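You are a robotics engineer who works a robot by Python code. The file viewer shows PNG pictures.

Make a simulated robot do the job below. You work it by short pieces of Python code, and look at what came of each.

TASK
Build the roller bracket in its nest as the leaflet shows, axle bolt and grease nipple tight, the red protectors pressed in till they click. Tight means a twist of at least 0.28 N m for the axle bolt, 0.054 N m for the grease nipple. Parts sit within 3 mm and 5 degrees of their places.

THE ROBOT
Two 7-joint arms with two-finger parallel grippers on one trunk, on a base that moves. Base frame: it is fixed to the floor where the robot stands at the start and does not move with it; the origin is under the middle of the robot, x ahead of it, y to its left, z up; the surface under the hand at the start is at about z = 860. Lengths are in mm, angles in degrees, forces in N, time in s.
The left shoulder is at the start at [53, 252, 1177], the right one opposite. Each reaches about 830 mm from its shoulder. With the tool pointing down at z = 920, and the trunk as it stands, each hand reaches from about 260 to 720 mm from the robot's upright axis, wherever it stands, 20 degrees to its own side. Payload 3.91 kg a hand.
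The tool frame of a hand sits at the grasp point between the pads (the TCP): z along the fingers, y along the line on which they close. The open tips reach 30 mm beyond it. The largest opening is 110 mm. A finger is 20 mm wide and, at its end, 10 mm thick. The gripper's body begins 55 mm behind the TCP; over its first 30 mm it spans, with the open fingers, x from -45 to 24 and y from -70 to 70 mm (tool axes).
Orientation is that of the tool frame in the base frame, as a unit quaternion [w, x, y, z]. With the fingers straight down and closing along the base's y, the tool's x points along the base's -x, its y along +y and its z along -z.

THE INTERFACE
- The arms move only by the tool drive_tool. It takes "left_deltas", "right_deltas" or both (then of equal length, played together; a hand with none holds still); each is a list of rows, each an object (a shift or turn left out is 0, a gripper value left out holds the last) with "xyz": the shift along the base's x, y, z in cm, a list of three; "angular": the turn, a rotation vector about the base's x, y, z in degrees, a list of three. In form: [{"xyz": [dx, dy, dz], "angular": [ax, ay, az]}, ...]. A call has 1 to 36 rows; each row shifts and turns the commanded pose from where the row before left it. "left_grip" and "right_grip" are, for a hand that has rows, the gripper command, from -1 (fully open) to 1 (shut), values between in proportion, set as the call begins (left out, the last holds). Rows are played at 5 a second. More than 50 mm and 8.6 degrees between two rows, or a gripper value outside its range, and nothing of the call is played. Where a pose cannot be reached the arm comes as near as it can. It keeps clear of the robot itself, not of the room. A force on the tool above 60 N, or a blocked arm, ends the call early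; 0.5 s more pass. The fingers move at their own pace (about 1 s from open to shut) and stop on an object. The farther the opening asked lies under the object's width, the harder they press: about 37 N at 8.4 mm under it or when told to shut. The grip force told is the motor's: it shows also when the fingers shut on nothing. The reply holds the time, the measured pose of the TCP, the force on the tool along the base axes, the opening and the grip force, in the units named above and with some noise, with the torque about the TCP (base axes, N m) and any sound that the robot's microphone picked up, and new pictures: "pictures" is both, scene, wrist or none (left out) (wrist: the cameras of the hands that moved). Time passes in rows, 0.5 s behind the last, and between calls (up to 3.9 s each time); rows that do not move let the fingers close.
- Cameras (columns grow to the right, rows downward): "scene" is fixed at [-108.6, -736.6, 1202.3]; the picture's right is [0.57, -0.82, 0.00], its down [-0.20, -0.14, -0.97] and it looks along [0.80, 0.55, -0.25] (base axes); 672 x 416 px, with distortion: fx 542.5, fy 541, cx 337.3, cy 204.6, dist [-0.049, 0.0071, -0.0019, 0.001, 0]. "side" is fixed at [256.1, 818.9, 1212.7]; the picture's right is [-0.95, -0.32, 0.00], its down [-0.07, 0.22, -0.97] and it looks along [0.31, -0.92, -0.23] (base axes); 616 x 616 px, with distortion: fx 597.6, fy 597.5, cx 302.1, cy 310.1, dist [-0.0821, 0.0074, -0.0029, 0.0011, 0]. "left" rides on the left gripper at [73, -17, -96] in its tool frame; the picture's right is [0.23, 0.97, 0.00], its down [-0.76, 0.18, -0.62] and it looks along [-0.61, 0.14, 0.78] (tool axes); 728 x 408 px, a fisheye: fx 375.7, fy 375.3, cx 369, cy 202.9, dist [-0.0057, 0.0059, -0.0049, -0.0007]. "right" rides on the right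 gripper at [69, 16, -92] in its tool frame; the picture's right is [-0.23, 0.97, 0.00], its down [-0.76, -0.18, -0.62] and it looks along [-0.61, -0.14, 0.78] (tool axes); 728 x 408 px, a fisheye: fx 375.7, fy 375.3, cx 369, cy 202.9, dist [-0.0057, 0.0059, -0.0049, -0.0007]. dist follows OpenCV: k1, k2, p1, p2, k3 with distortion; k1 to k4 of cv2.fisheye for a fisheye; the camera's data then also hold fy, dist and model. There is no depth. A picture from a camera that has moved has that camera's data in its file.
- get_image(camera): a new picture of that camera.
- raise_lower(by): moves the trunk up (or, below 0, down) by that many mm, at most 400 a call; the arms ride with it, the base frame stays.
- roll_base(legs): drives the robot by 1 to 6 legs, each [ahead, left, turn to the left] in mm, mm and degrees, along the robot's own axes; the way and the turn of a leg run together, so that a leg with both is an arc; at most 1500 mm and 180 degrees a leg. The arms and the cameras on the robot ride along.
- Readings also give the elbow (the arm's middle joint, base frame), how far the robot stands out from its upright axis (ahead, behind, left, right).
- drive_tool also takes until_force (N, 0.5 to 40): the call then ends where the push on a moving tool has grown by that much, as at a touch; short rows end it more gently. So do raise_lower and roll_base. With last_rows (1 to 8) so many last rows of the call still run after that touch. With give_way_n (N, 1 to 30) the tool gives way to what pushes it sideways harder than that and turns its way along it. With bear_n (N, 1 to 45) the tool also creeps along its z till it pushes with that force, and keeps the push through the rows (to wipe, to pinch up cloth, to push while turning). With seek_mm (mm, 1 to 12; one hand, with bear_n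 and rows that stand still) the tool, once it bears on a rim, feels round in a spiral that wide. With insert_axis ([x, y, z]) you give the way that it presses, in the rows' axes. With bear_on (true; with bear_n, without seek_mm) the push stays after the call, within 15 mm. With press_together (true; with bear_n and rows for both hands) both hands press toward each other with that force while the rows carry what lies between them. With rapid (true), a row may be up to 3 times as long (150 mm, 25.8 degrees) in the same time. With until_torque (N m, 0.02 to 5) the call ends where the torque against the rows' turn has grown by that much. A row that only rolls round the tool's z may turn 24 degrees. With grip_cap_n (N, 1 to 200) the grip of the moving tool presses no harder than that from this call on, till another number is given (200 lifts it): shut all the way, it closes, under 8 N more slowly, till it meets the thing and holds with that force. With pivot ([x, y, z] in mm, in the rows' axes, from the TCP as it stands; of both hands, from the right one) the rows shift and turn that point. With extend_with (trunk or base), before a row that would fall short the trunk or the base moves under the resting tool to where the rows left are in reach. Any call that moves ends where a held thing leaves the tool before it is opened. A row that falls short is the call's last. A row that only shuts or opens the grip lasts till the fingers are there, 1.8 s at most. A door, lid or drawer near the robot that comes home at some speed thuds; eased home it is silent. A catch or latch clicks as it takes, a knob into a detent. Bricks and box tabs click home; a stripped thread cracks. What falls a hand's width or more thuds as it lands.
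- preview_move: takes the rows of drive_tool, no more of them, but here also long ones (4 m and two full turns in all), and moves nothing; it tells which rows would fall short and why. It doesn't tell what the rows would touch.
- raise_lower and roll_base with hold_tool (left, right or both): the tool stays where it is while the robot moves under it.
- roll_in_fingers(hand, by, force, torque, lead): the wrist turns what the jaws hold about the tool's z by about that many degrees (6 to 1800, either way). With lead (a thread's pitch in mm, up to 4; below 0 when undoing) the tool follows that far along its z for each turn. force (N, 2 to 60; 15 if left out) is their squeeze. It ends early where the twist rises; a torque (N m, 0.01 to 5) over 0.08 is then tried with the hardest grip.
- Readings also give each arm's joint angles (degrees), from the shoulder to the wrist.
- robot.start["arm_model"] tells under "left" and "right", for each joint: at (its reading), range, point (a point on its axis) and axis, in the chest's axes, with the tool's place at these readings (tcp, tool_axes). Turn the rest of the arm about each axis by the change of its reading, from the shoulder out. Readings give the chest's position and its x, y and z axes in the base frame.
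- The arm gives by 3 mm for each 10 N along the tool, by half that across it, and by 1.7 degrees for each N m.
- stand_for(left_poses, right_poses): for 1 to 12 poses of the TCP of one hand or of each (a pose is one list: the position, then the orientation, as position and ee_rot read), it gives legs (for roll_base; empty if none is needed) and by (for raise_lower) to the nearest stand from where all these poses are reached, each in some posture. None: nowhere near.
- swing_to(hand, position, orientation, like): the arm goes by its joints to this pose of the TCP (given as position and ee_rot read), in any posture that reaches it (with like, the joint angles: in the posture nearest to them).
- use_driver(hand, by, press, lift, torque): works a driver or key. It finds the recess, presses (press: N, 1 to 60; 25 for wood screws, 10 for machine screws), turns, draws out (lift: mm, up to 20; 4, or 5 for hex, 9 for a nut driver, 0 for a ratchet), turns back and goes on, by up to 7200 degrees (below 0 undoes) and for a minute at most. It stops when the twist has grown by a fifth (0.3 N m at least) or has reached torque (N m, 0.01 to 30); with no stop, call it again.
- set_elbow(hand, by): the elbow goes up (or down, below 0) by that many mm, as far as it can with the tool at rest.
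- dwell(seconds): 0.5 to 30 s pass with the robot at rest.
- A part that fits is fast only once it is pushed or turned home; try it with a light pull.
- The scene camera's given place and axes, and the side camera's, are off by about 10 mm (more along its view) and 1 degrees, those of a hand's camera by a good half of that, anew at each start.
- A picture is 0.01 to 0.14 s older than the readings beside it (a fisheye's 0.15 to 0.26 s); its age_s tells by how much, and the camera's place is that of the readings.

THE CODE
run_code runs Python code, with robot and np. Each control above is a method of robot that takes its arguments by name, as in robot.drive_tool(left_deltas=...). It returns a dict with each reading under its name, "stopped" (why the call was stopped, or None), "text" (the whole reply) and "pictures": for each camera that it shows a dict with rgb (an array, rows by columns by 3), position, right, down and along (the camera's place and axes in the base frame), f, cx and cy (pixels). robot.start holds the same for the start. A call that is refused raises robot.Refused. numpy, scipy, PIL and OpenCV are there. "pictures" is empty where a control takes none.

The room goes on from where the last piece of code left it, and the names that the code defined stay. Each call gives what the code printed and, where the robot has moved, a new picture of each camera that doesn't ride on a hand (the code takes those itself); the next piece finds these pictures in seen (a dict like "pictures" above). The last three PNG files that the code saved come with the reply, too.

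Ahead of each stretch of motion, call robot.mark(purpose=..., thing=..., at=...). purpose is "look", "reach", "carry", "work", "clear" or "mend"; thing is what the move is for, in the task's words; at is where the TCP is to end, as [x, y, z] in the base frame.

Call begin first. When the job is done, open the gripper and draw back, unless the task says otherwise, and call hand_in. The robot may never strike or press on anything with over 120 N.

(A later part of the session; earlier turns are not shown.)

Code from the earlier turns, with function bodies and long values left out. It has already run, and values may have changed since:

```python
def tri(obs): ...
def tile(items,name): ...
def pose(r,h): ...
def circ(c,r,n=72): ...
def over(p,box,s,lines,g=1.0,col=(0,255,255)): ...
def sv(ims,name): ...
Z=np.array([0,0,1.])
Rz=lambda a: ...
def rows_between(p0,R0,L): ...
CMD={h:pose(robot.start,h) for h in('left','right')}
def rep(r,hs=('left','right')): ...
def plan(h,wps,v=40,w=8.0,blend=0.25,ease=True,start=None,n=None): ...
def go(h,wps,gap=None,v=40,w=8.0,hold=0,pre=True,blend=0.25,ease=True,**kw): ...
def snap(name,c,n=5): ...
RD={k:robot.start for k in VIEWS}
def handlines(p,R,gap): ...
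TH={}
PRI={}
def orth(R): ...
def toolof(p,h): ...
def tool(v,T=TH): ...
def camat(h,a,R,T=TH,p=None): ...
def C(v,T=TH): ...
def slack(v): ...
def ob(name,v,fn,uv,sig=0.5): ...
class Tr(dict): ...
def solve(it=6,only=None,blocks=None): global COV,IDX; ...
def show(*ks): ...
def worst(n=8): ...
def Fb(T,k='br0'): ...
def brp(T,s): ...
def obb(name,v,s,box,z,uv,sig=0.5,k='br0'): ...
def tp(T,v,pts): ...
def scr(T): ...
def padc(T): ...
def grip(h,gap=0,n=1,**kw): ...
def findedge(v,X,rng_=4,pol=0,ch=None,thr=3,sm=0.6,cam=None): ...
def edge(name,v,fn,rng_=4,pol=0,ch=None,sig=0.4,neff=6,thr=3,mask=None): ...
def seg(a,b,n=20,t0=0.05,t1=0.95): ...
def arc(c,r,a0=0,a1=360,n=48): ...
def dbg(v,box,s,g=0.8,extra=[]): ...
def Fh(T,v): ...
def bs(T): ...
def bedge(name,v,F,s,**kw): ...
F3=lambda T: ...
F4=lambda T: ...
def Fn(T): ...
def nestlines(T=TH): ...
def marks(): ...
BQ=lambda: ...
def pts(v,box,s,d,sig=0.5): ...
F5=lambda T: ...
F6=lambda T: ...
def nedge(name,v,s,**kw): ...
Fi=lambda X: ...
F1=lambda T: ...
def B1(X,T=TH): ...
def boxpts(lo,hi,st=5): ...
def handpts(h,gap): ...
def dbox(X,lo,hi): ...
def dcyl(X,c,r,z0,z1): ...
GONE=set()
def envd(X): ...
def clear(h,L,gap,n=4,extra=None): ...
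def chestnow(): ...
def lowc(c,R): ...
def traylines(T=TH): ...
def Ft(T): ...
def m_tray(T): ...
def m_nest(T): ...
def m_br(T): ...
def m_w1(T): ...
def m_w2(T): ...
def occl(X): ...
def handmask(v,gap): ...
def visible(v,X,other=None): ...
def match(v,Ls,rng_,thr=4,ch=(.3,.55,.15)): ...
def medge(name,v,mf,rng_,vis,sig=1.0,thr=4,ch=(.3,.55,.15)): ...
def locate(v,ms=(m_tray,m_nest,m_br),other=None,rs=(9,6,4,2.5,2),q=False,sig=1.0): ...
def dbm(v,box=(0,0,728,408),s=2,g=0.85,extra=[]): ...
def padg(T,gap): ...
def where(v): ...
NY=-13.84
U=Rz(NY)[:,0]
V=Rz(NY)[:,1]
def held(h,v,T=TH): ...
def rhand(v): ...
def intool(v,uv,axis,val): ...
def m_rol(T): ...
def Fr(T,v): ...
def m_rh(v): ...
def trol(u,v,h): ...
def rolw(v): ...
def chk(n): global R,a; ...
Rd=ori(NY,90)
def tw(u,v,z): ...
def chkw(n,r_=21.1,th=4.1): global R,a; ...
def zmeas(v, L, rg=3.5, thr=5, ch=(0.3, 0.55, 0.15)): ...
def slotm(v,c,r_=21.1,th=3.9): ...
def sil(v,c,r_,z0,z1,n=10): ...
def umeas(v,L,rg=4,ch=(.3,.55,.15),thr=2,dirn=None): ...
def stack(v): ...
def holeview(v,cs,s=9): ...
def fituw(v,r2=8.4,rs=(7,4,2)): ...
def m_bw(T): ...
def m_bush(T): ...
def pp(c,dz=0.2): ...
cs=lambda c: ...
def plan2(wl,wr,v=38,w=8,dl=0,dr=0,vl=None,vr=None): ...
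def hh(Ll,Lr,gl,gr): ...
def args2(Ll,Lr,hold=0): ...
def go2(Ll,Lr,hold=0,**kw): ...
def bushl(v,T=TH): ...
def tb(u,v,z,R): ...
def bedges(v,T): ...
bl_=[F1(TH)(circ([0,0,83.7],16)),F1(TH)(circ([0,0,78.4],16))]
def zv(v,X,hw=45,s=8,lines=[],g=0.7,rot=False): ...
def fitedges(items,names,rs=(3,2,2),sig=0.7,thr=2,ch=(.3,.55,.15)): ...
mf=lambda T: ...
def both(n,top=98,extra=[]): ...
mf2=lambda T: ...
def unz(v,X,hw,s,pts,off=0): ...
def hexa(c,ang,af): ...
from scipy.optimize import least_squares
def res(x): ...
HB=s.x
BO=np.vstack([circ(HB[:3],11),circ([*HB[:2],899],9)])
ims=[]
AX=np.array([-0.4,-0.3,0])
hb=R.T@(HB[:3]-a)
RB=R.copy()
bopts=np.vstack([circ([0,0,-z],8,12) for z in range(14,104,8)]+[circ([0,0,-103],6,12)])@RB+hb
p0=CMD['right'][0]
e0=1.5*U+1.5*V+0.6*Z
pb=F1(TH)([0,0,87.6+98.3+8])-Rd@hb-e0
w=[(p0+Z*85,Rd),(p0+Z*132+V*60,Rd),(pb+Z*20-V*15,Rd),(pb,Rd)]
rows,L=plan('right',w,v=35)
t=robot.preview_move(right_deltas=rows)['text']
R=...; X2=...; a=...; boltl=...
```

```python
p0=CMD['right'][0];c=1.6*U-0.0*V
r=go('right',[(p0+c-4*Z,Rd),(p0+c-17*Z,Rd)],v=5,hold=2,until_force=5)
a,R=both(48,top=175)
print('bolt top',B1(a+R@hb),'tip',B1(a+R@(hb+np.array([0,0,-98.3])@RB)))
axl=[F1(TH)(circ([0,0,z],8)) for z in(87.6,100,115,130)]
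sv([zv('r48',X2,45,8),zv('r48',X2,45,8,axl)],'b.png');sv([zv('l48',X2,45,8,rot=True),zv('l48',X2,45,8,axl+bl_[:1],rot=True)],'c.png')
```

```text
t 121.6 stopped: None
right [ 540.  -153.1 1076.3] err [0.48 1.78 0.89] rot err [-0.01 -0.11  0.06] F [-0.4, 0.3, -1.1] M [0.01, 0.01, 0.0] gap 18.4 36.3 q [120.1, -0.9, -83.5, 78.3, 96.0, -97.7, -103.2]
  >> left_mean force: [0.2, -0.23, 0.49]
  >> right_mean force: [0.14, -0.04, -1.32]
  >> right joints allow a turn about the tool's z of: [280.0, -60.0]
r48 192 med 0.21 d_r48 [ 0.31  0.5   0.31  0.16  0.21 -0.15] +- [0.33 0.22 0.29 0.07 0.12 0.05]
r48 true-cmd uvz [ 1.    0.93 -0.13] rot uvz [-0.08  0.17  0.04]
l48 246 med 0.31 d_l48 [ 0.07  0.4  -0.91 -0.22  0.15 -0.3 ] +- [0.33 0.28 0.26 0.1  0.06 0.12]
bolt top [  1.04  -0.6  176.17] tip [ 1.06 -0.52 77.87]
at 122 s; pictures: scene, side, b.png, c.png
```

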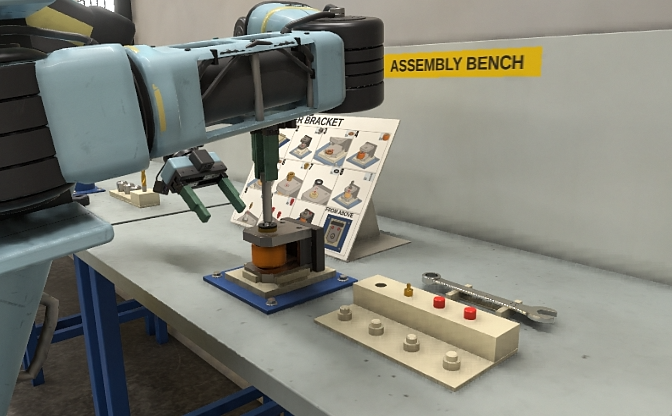

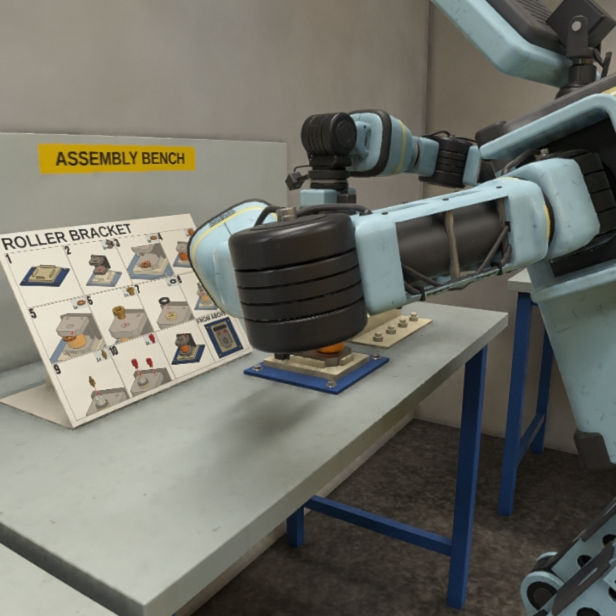

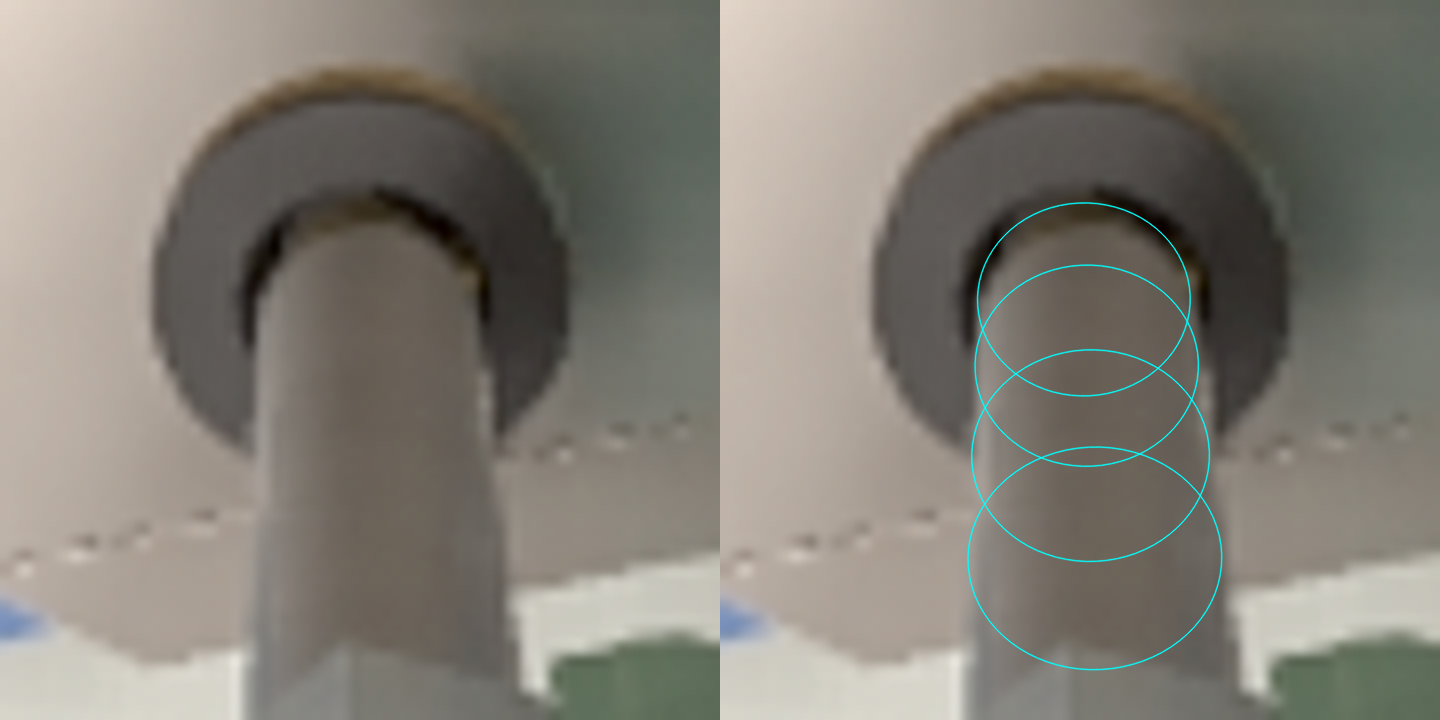

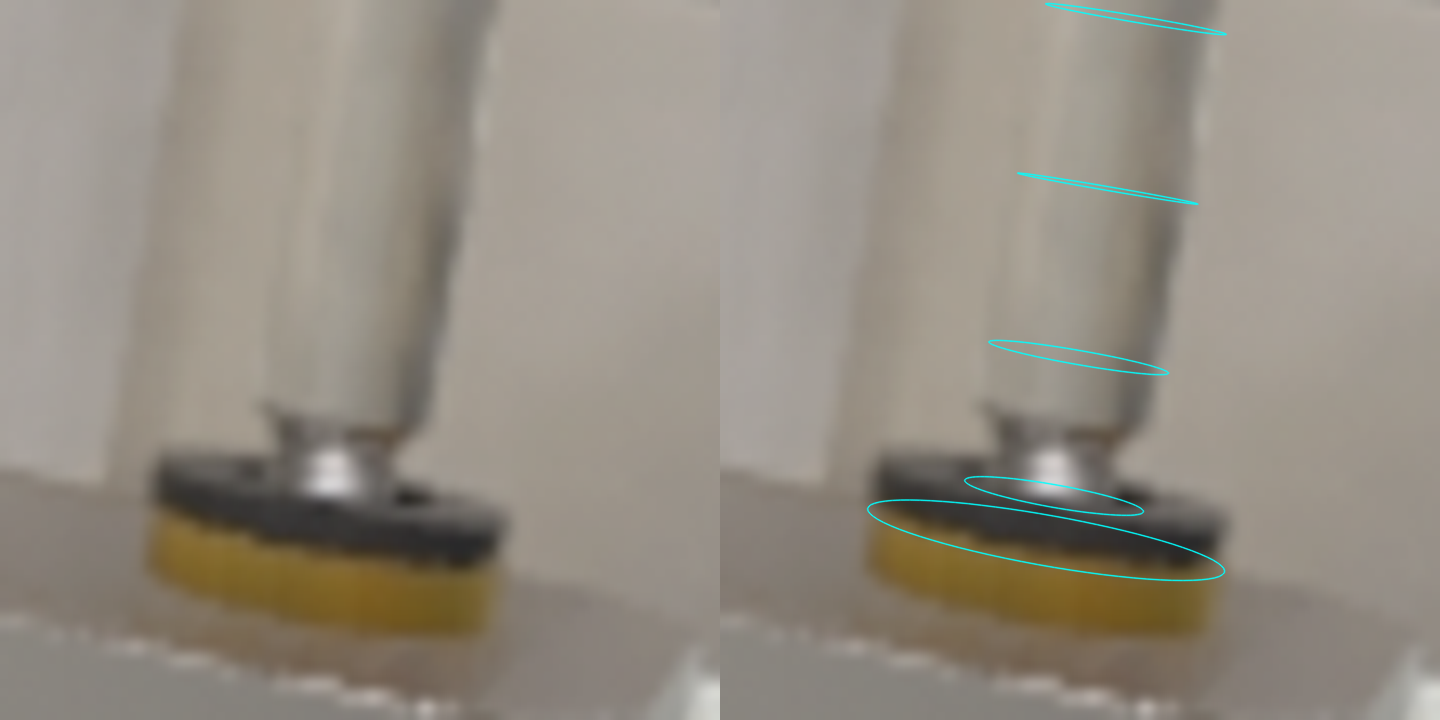

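```python
p0=CMD['right'][0];c=-0.4*U+0.3*V
zs=np.cumsum([3]*4+[4.5]*10+[2]*7);L=[(p0+c*min(1,z/6)-z*Z,Rd) for z in zs]
rows=rows_between(p0,Rd,L)+[{'xyz':[0,0,0]}]*2
robot.mark(purpose='carry',thing='axle bolt',at=list(map(float,p0+c-63*Z)))
r=robot.drive_tool(right_deltas=rows,until_force=7);CMD['right']=L[-1];rep(r,['right'])
if r['stopped']: CMD['right']=(np.array([*L[-1][0][:2],r['right_position'][2]-0.7]),Rd)
a,R=both(49,top=115)
print('bolt top',B1(a+R@hb),'tip',B1(a+R@(hb+np.array([0,0,-98.3])@RB)),'axis',B1(a+R@AX))
sv([dbm('r49',s=1),dbm('l49',s=1)],'a.png')
sv([zv('r49',X2,60,6,boltl(a,R)[3:]),zv('l49',X2,45,8,rot=True)],'b.png')
```

```text
t 126.5 stopped: stopped in row 22 (right hand): the force on the tool changed by as much as was asked; the commanded pose now lies on the row's line, as far along as the tool got
right [ 539.5 -152.7 1009.2] err [0.29 1.79 4.79] rot err [-0.1   0.13  0.06] F [-2.9, -2.3, -0.3] M [-0.03, -0.01, -0.02] gap 18.4 37.4 q [114.6, -0.4, -88.1, 80.4, 91.5, -92.3, -102.4]
  >> right joints allow a turn about the tool's z of: [270.0, -70.0]
  >> stopped in row 22 (right hand): the force on the tool changed by as much as was asked; the commanded pose now lies on the row's line, as far along as the tool got
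r49 153 med 0.29 d_r49 [-0.56  0.27 -0.23  0.08  0.15 -0.01] +- [0.15 0.12 0.19 0.06 0.11 0.06]
r49 true-cmd uvz [0.32 1.21 0.55] rot uvz [-0.14  0.11  0.04]
l49 241 med 0.33 d_l49 [-0.1   0.58 -1.34 -0.24  0.14 -0.22] +- [0.33 0.28 0.26 0.1  0.06 0.12]
bolt top [ -0.02  -0.04 109.94] tip [ 0.1  -0.07 11.64] axis [  0.53   0.01 129.74]
at 127 s; pictures: scene, side, a.png, b.png
```

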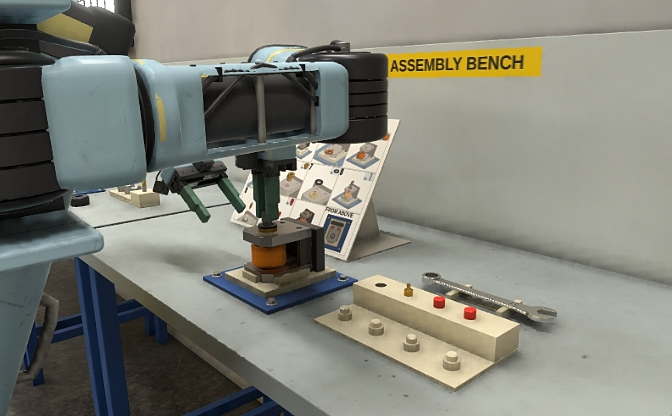

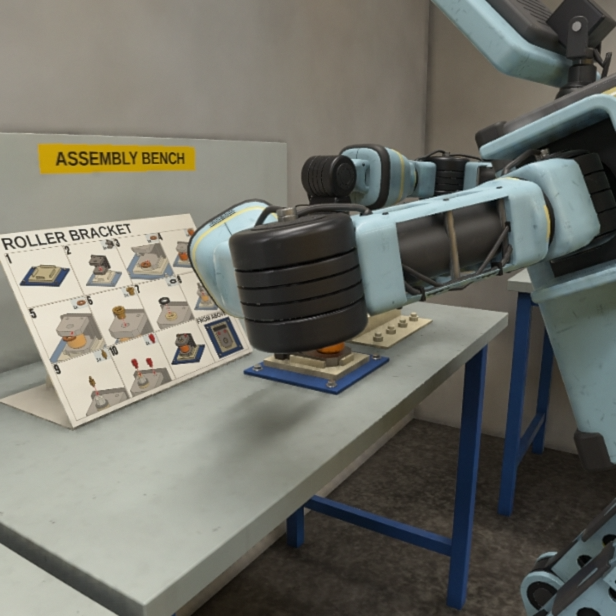

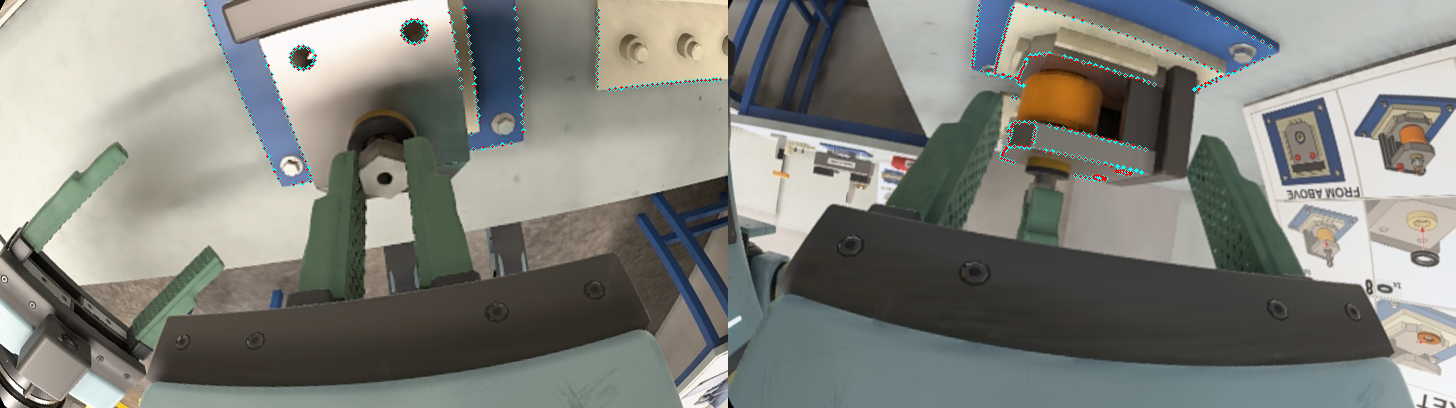

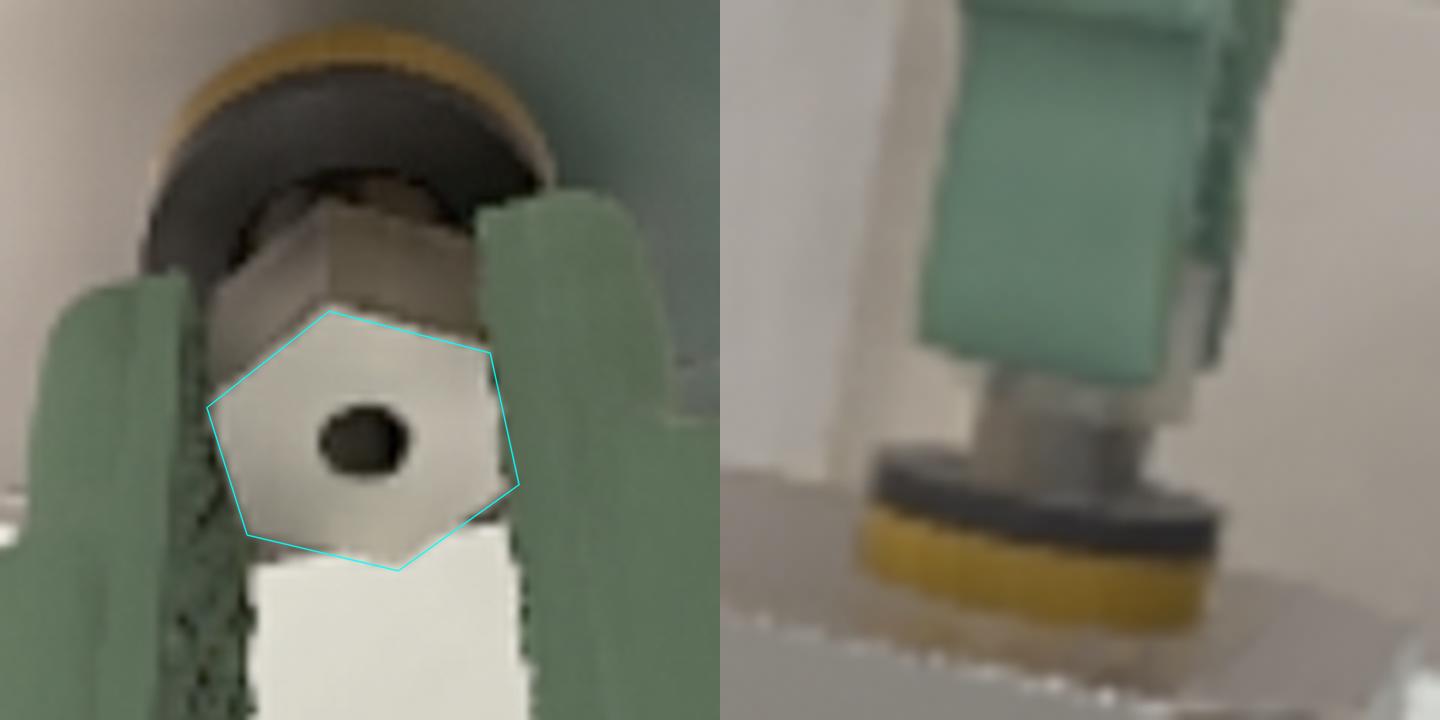

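```python
robot.mark(purpose='work',thing='axle bolt',at=list(map(float,CMD['right'][0]-8*Z)))
r=robot.roll_in_fingers(hand='right',by=360,force=20,torque=0.38,lead=1.75);rep(r,['right'])
CMD['right']=pose(r,'right');print(CMD['right'][1])
a,R=both(50,top=112)
print('axis',B1(a+R@AX))
sv([dbm('r50',s=1),dbm('l50',s=1)],'a.png')
sv([zv('r50',X2,60,6,[F1(TH)(circ([0,0,109.9],3.1))]),zv('l50',X2,45,8,[F1(TH)(circ([0,0,95.8],10))],rot=True)],'b.png')
```

```text
t 138.6 stopped: None
right [ 538.2 -151.8 1006.8] err [-1.01  2.69 -1.7 ] rot err [  -0.58   -0.29 -179.6 ] F [0.1, 0.3, -0.4] M [0.02, 0.0, 0.01] gap 30.0 0.1 q [98.2, -3.9, -67.6, 80.4, 71.0, -110.1, 74.6]
  >> left_mean force: [-0.16, 0.35, -0.04]
  >> right_mean force: [-0.26, -0.17, 0.41]
  >> fingers rolled: 360.0
  >> strokes: 3
[[-0.97  0.23 -0.01]
 [ 0.23  0.97 -0.  ]
 [ 0.01 -0.   -1.  ]]
r50 420 med 0.2 d_r50 [ 1.01 -1.34  1.27  0.02  0.15 -0.18] +- [0.12 0.08 0.17 0.04 0.08 0.03]
r50 true-cmd uvz [ 0.26 -0.69  0.83] rot uvz [ 0.11  0.24 -0.15]
l50 242 med 0.31 d_l50 [-0.04  0.54 -0.6  -0.19  0.14 -0.26] +- [0.33 0.28 0.26 0.1  0.06 0.12]
axis [ -0.35  -0.12 128.31]
at 139 s; pictures: scene, side, a.png, b.png
```

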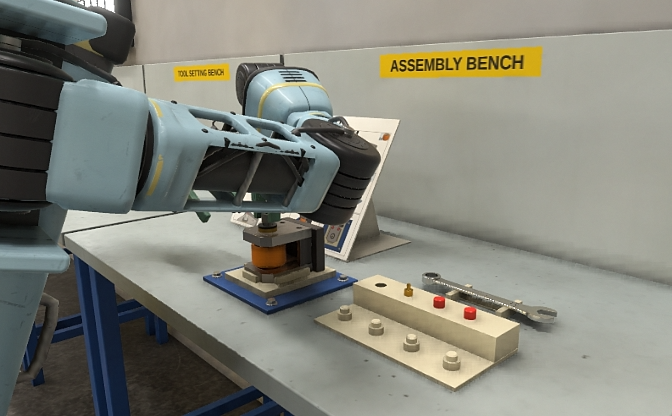

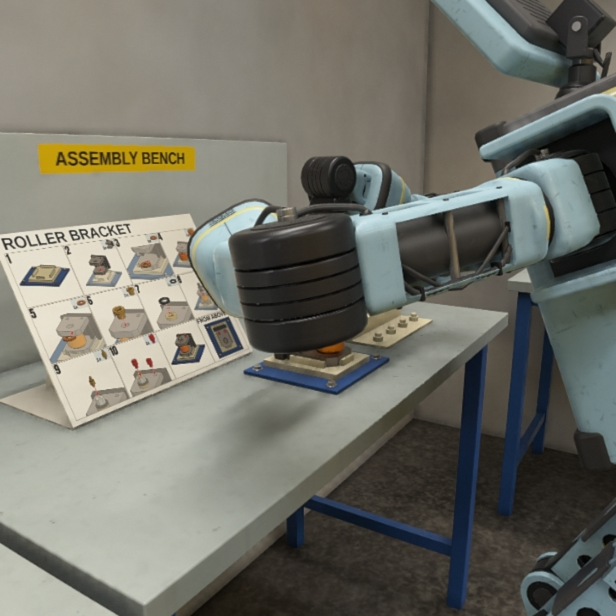

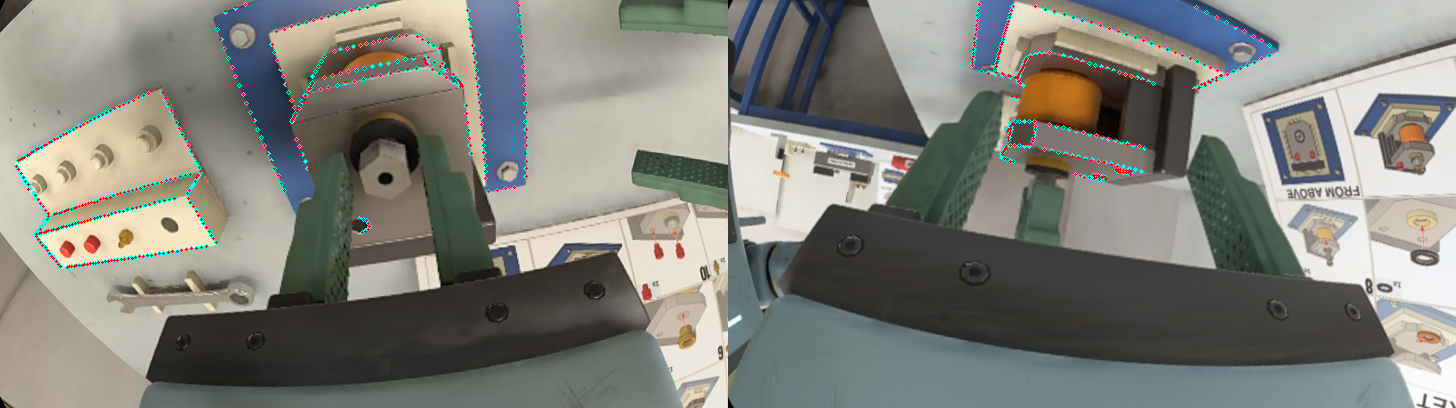

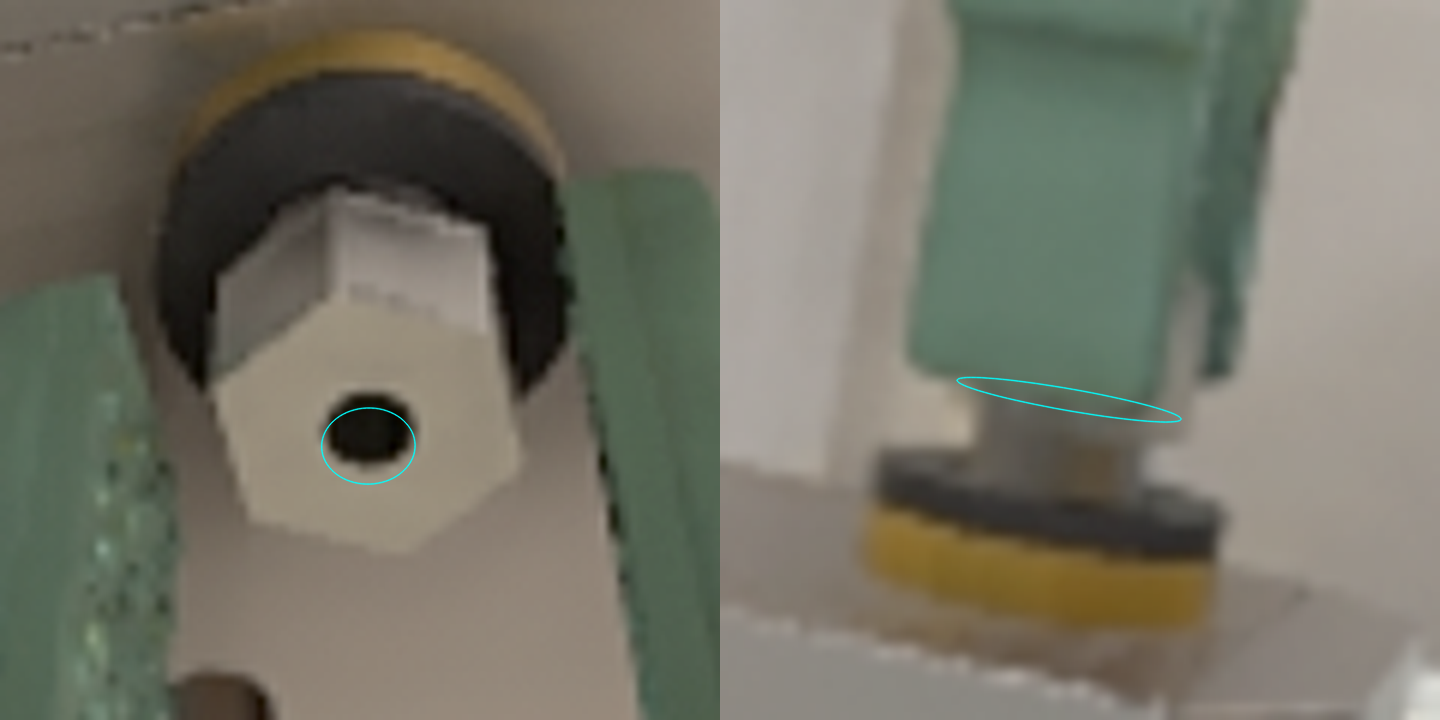

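```python
r=robot.roll_in_fingers(hand='right',by=1800,force=20,torque=0.40,lead=1.75);rep(r,['right'])
CMD['right']=pose(r,'right');print(CMD['right'][1])
a,R=both(51,top=112)
print('axis',B1(a+R@AX))
sv([dbm('r51',s=1),dbm('l51',s=1)],'a.png')
sv([zv('r51',X2,60,6,[F1(TH)(circ([0,0,101.7],3.1))]),zv('l51',X2,45,8,[],rot=True)],'b.png')
```

```text
t 191.1 stopped: the twist at the wrist rose to the torque asked for
right [ 541.2 -152.1 1000.3] err [ 3.  -0.3 -6.5] rot err [ 0.14  0.12 49.69] F [0.2, -0.7, 0.2] M [-0.05, 0.0, 0.05] gap 30.7 0.1 q [96.1, -4.4, -66.4, 80.2, 68.3, -110.8, 24.0]
  >> left_mean force: [-0.04, -0.03, -0.24]
  >> right_mean force: [0.06, 0.15, -0.12]
  >> fingers rolled: 1088.0
  >> strokes: 9
[[-0.81 -0.59 -0.  ]
 [-0.59  0.81 -0.01]
 [ 0.01 -0.   -1.  ]]
r51 260 med 0.29 d_r51 [ 0.04  0.54  0.06 -0.06 -0.13 -0.14] +- [0.12 0.1  0.15 0.05 0.08 0.05]
r51 true-cmd uvz [-2.1  -0.97  0.05] rot uvz [ 0.09  0.11 -0.21]
l51 243 med 0.31 d_l51 [-0.31  0.34 -0.86 -0.21  0.12 -0.22] +- [0.33 0.28 0.26 0.1  0.06 0.12]
axis [  0.36   0.44 121.04]
at 191 s; pictures: scene, side, a.png, b.png
```

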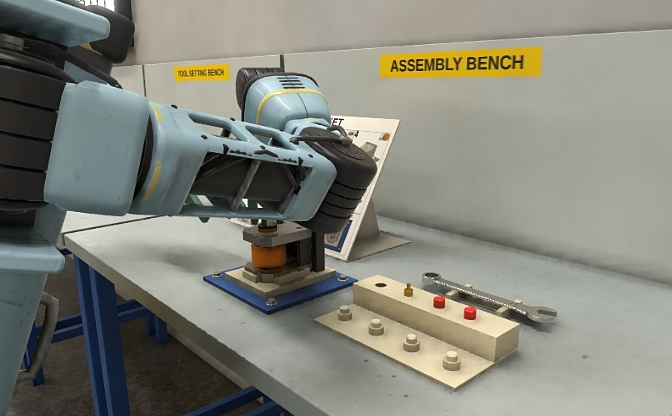

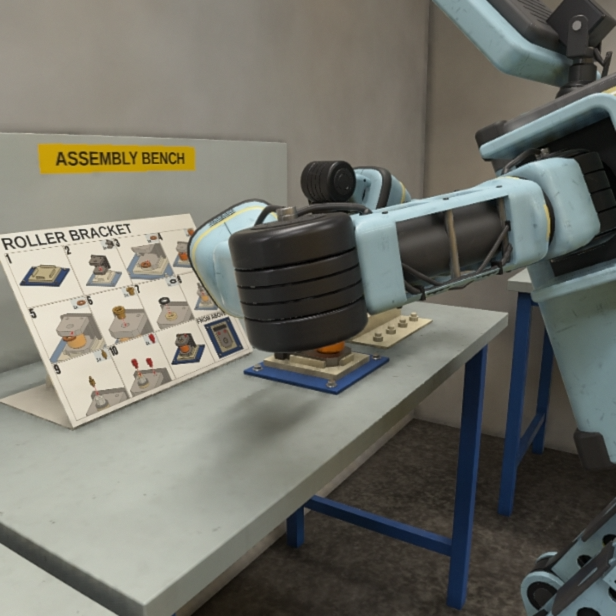

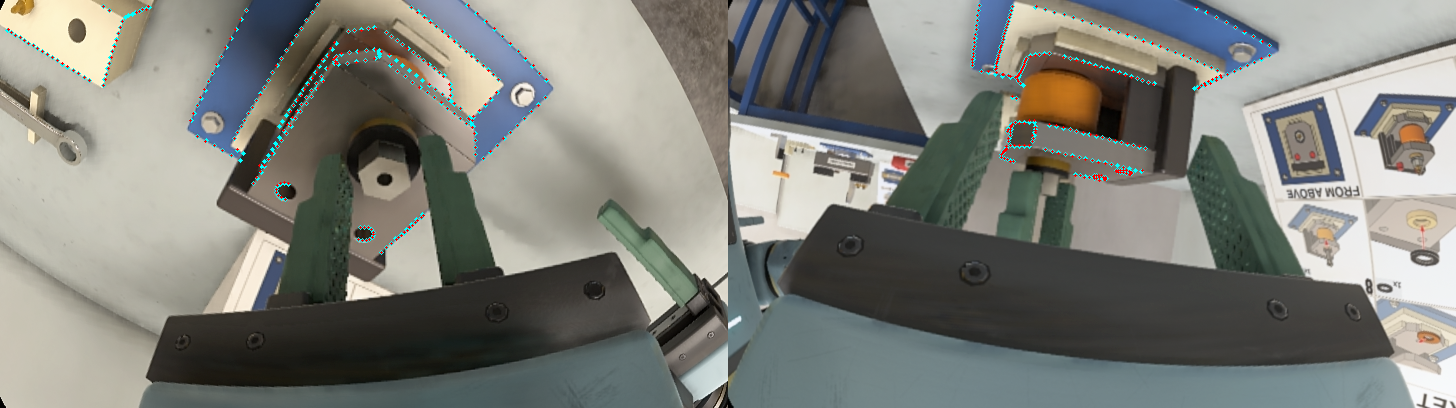

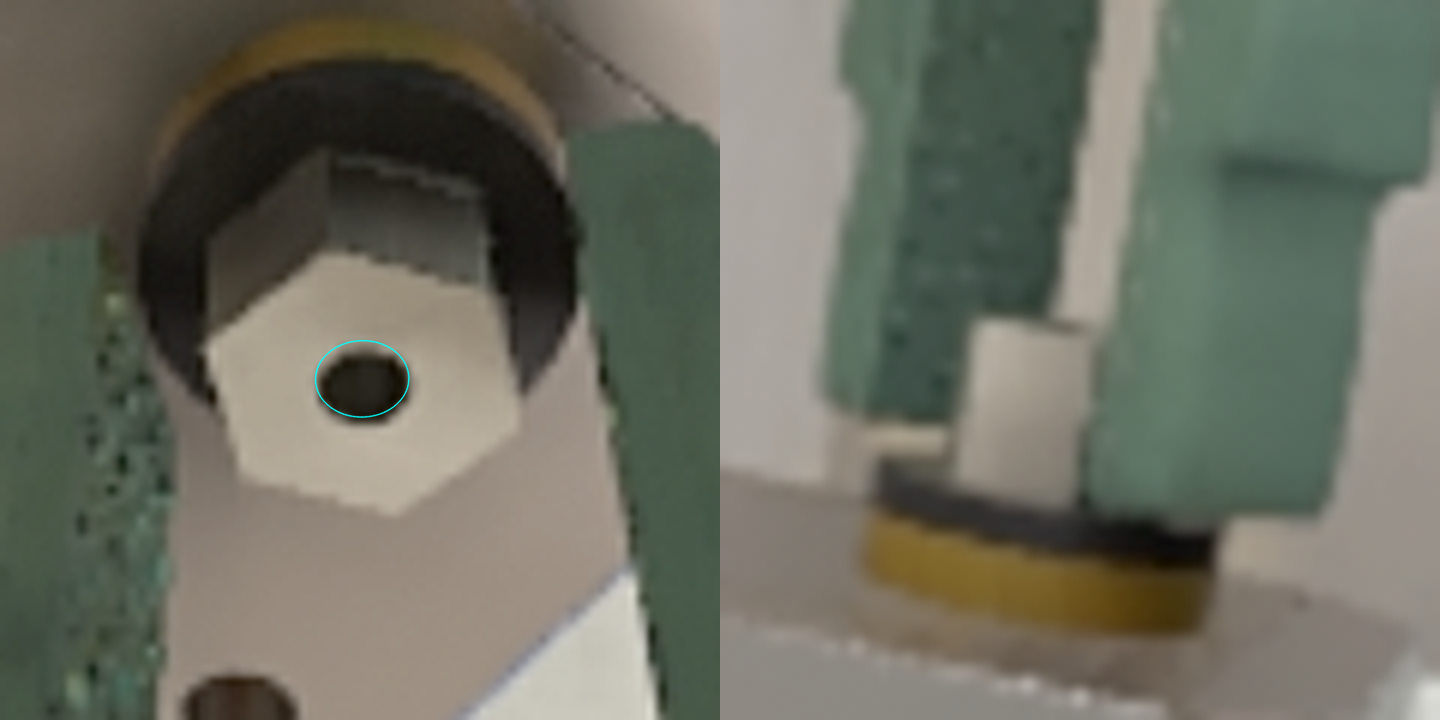

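```python
old=TH['br1'].copy();print(PRI.get('br1'))
cyl=F1(TH)(np.vstack([circ([0,0,78],16),circ([0,0,104],16)]))
for i in range(2):
    solve(3,['br1','d_r51','d_l51'],['Er51','El51']);show('br1')
    locate('r51',other=rhand('l51')+[cyl],rs=(3,2,2));locate('l51',other=rhand('r51')+[cyl],rs=(3,2,2))
print('shift uvz',(TH['br1'][:3]-old[:3])@Rz(NY),TH['br1'][3]-old[3])
N0=np.array([541.6,-415.4,908.])
sv([zv('tmpL',N0,40,9,[],0.9,True),zv('r46',N0,24,15,[],0.9)],'a.png')
sv([zv('l36',N0,36,10,[],0.9,True),zv('r45',N0,24,15,[],0.9)],'b.png')
im=C('r50')['rgb'][::-1,::-1];tile([(im,(0,40,130,220),5),(C('l51')['rgb'][::-1,::-1],(0,110,200,340),4)],'c.png')
```

```text
(array([ 539.43, -152.74,  878.9 ,  -13.75]), array([1. , 1. , 0.5, 0.4]))
br1 [ 539.01 -152.77  879.64  -13.87] +- [0.15 0.19 0.14 0.12]
r51 263 med 0.3 d_r51 [ 0.21  0.62  0.24 -0.08 -0.04 -0.15] +- [0.12 0.1  0.15 0.05 0.08 0.05]
l51 246 med 0.3 d_l51 [-0.29  0.66 -0.4  -0.16  0.12 -0.19] +- [0.33 0.28 0.25 0.1  0.06 0.12]
br1 [ 539.02 -152.69  879.7   -14.  ] +- [0.15 0.19 0.14 0.12]
r51 262 med 0.3 d_r51 [ 0.22  0.67  0.28 -0.1  -0.03 -0.17] +- [0.12 0.1  0.15 0.05 0.08 0.05]
l51 245 med 0.3 d_l51 [-0.21  0.8  -0.44 -0.21  0.13 -0.2 ] +- [0.33 0.28 0.26 0.1  0.06 0.12]
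shift uvz [-0.01  0.2   0.39] -0.19182281905072252
at 191 s; pictures: a.png, b.png, c.png
```

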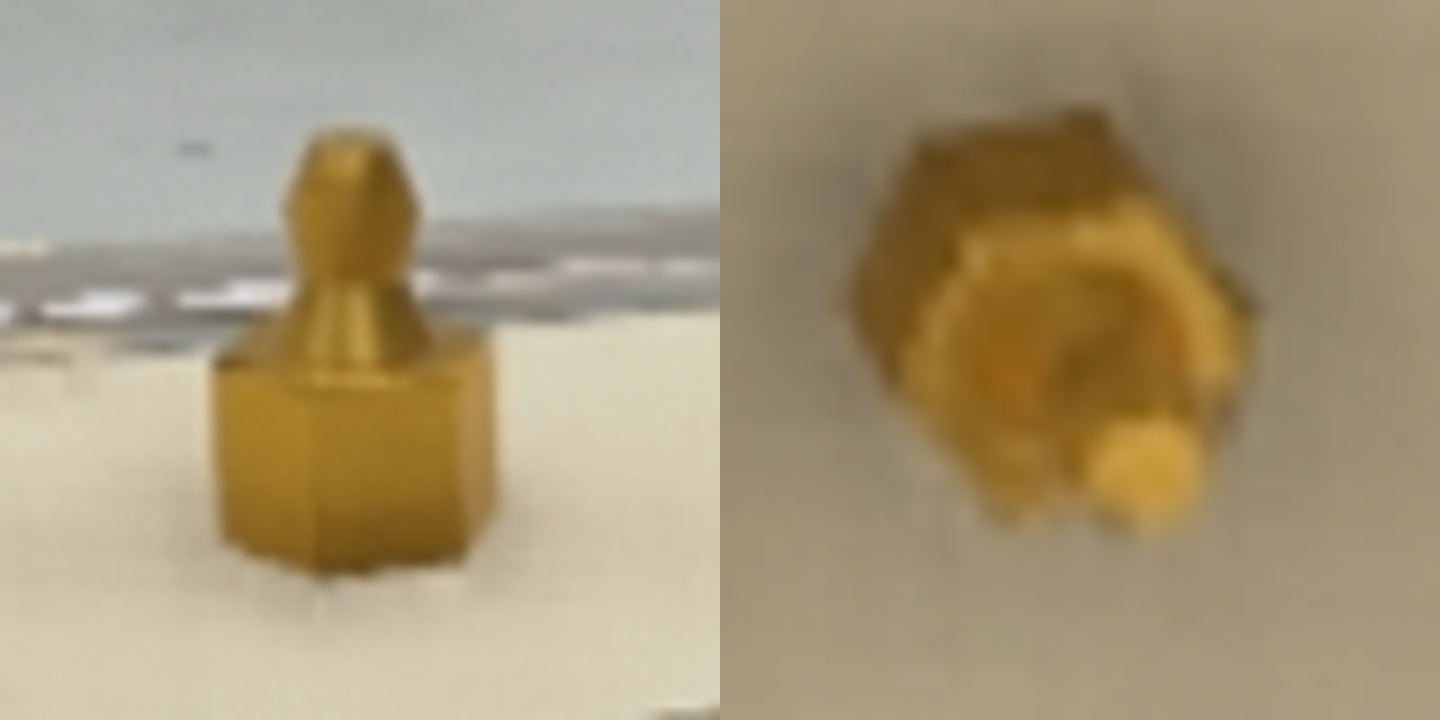

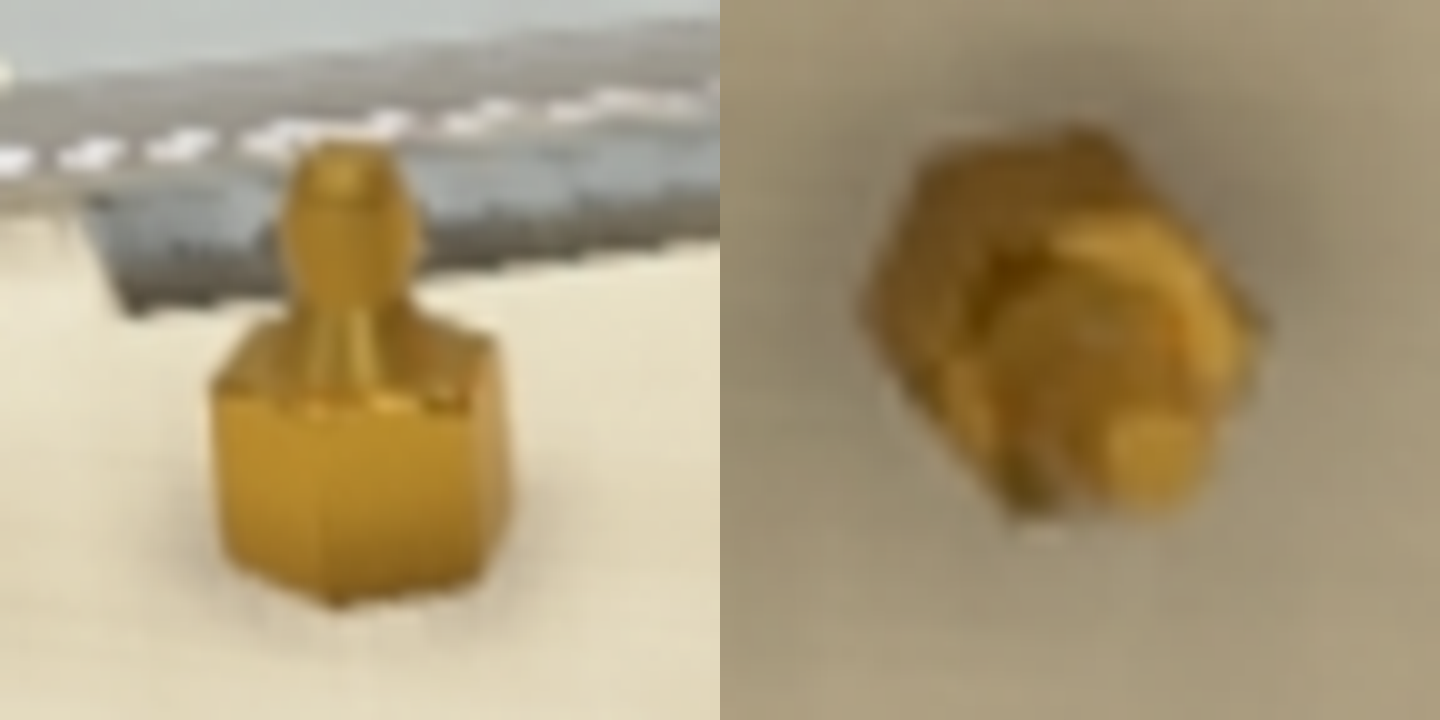

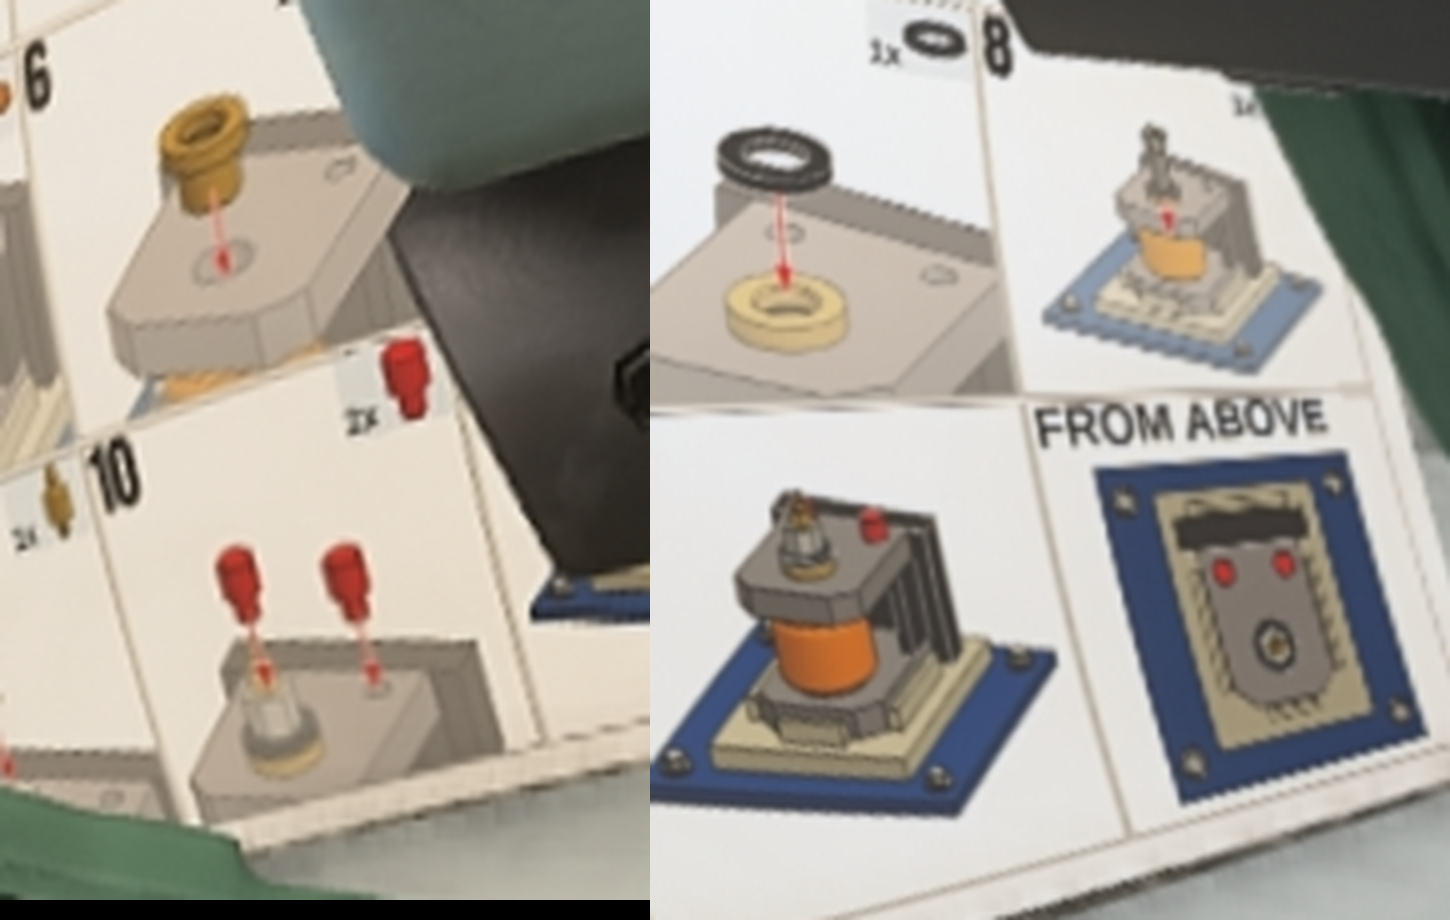

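```python
TH['br1']=(TH['br1']+old)/2;TH['br1'][2]=old[2]
def unzr(v,X,hw,s,pts): return unz(v,X,hw,s,2*hw*s-1-np.array(pts,float))
obs={'tmpL':(unzr('tmpL',N0,40,9,[(212,368),(457,378),(492,330)]),unzr('tmpL',N0,40,9,[(222,540),(320,575),(468,560),(500,508)])),
'l36':(unzr('l36',N0,36,10,[(210,387),(323,420),(470,408),(497,338)]),unzr('l36',N0,36,10,[(226,560),(335,608),(484,585),(517,505)])),
'r46':(np.zeros((0,2)),unz('r46',N0,24,15,[(918,135),(1105,105),(850,300),(1258,300)],720)),
'r45':(np.zeros((0,2)),unz('r45',N0,24,15,[(925,155),(1100,122),(860,315),(1268,320)],720))}
tops={'tmpL':unzr('tmpL',N0,40,9,[(348,140)])[0],'l36':unzr('l36',N0,36,10,[(345,157)])[0],'r46':unz('r46',N0,24,15,[(1148,472)],720)[0],'r45':unz('r45',N0,24,15,[(1155,462)],720)[0]}
locate('tmpL',other=[np.vstack(bushl('tmpL'))])
s=min((least_squares(res,[541.6,-415.4,907,a0,11,8]) for a0 in(0,20,40)),key=lambda s:s.cost);print(s.x,np.abs(s.fun).mean());HN=s.x
print(tri([(C(v),*q) for v,q in tops.items()]))
hl=[hexa(HN[:3],HN[3],HN[4]),hexa(HN[:3]-HN[5]*Z,HN[3],HN[4])]
sv([zv('tmpL',N0,30,7,hl,0.9,True),zv('r46',N0,20,10,hl,0.9),zv('r9',N0,20,10,hl,0.9),zv('l5',N0,20,10,hl,0.9)],'a.png')
for k,n in(('r1','b.png'),('r2','c.png')):
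    P=TH[k];ll=[circ(P,7.5),circ([*P[:2],899],7.5)]
    sv([zv('l36',P-5*Z,30,7,ll,0.9,True),zv('r46',P-5*Z,25,8,ll,0.9),zv('r9',P-5*Z,25,8,ll,0.9),zv('tmpR',P-5*Z,25,8,ll,0.9)],n)
print((HN[:3]-TH['kFL'])@Rz(NY),(HB[:3]-TH['kFL'])@Rz(NY),(TH['r1']-TH['kFL'])@Rz(NY),(TH['r2']-TH['kFL'])@Rz(NY))
```

```text
tmpL 103 med 0.2 d_tmpL [-0.43  0.41 -0.15  0.03  0.28 -0.03] +- [0.23 0.7  0.21 0.1  0.12 0.15]
[ 541.02 -415.37  907.79   14.73   12.2     8.02] 0.7571005526144112
(array([ 541.59, -415.38,  916.84]), [array([-0.2, -0.3]), array([-0. ,  0.4]), array([-0.1, -0. ]), array([-0.2,  0.1])])
[ 24.5  -89.86   8.85] [ 25.   -35.04  64.34] [  24.43 -144.46   11.09] [  24.31 -194.28   11.1 ]
at 191 s; pictures: a.png, b.png, c.png
```

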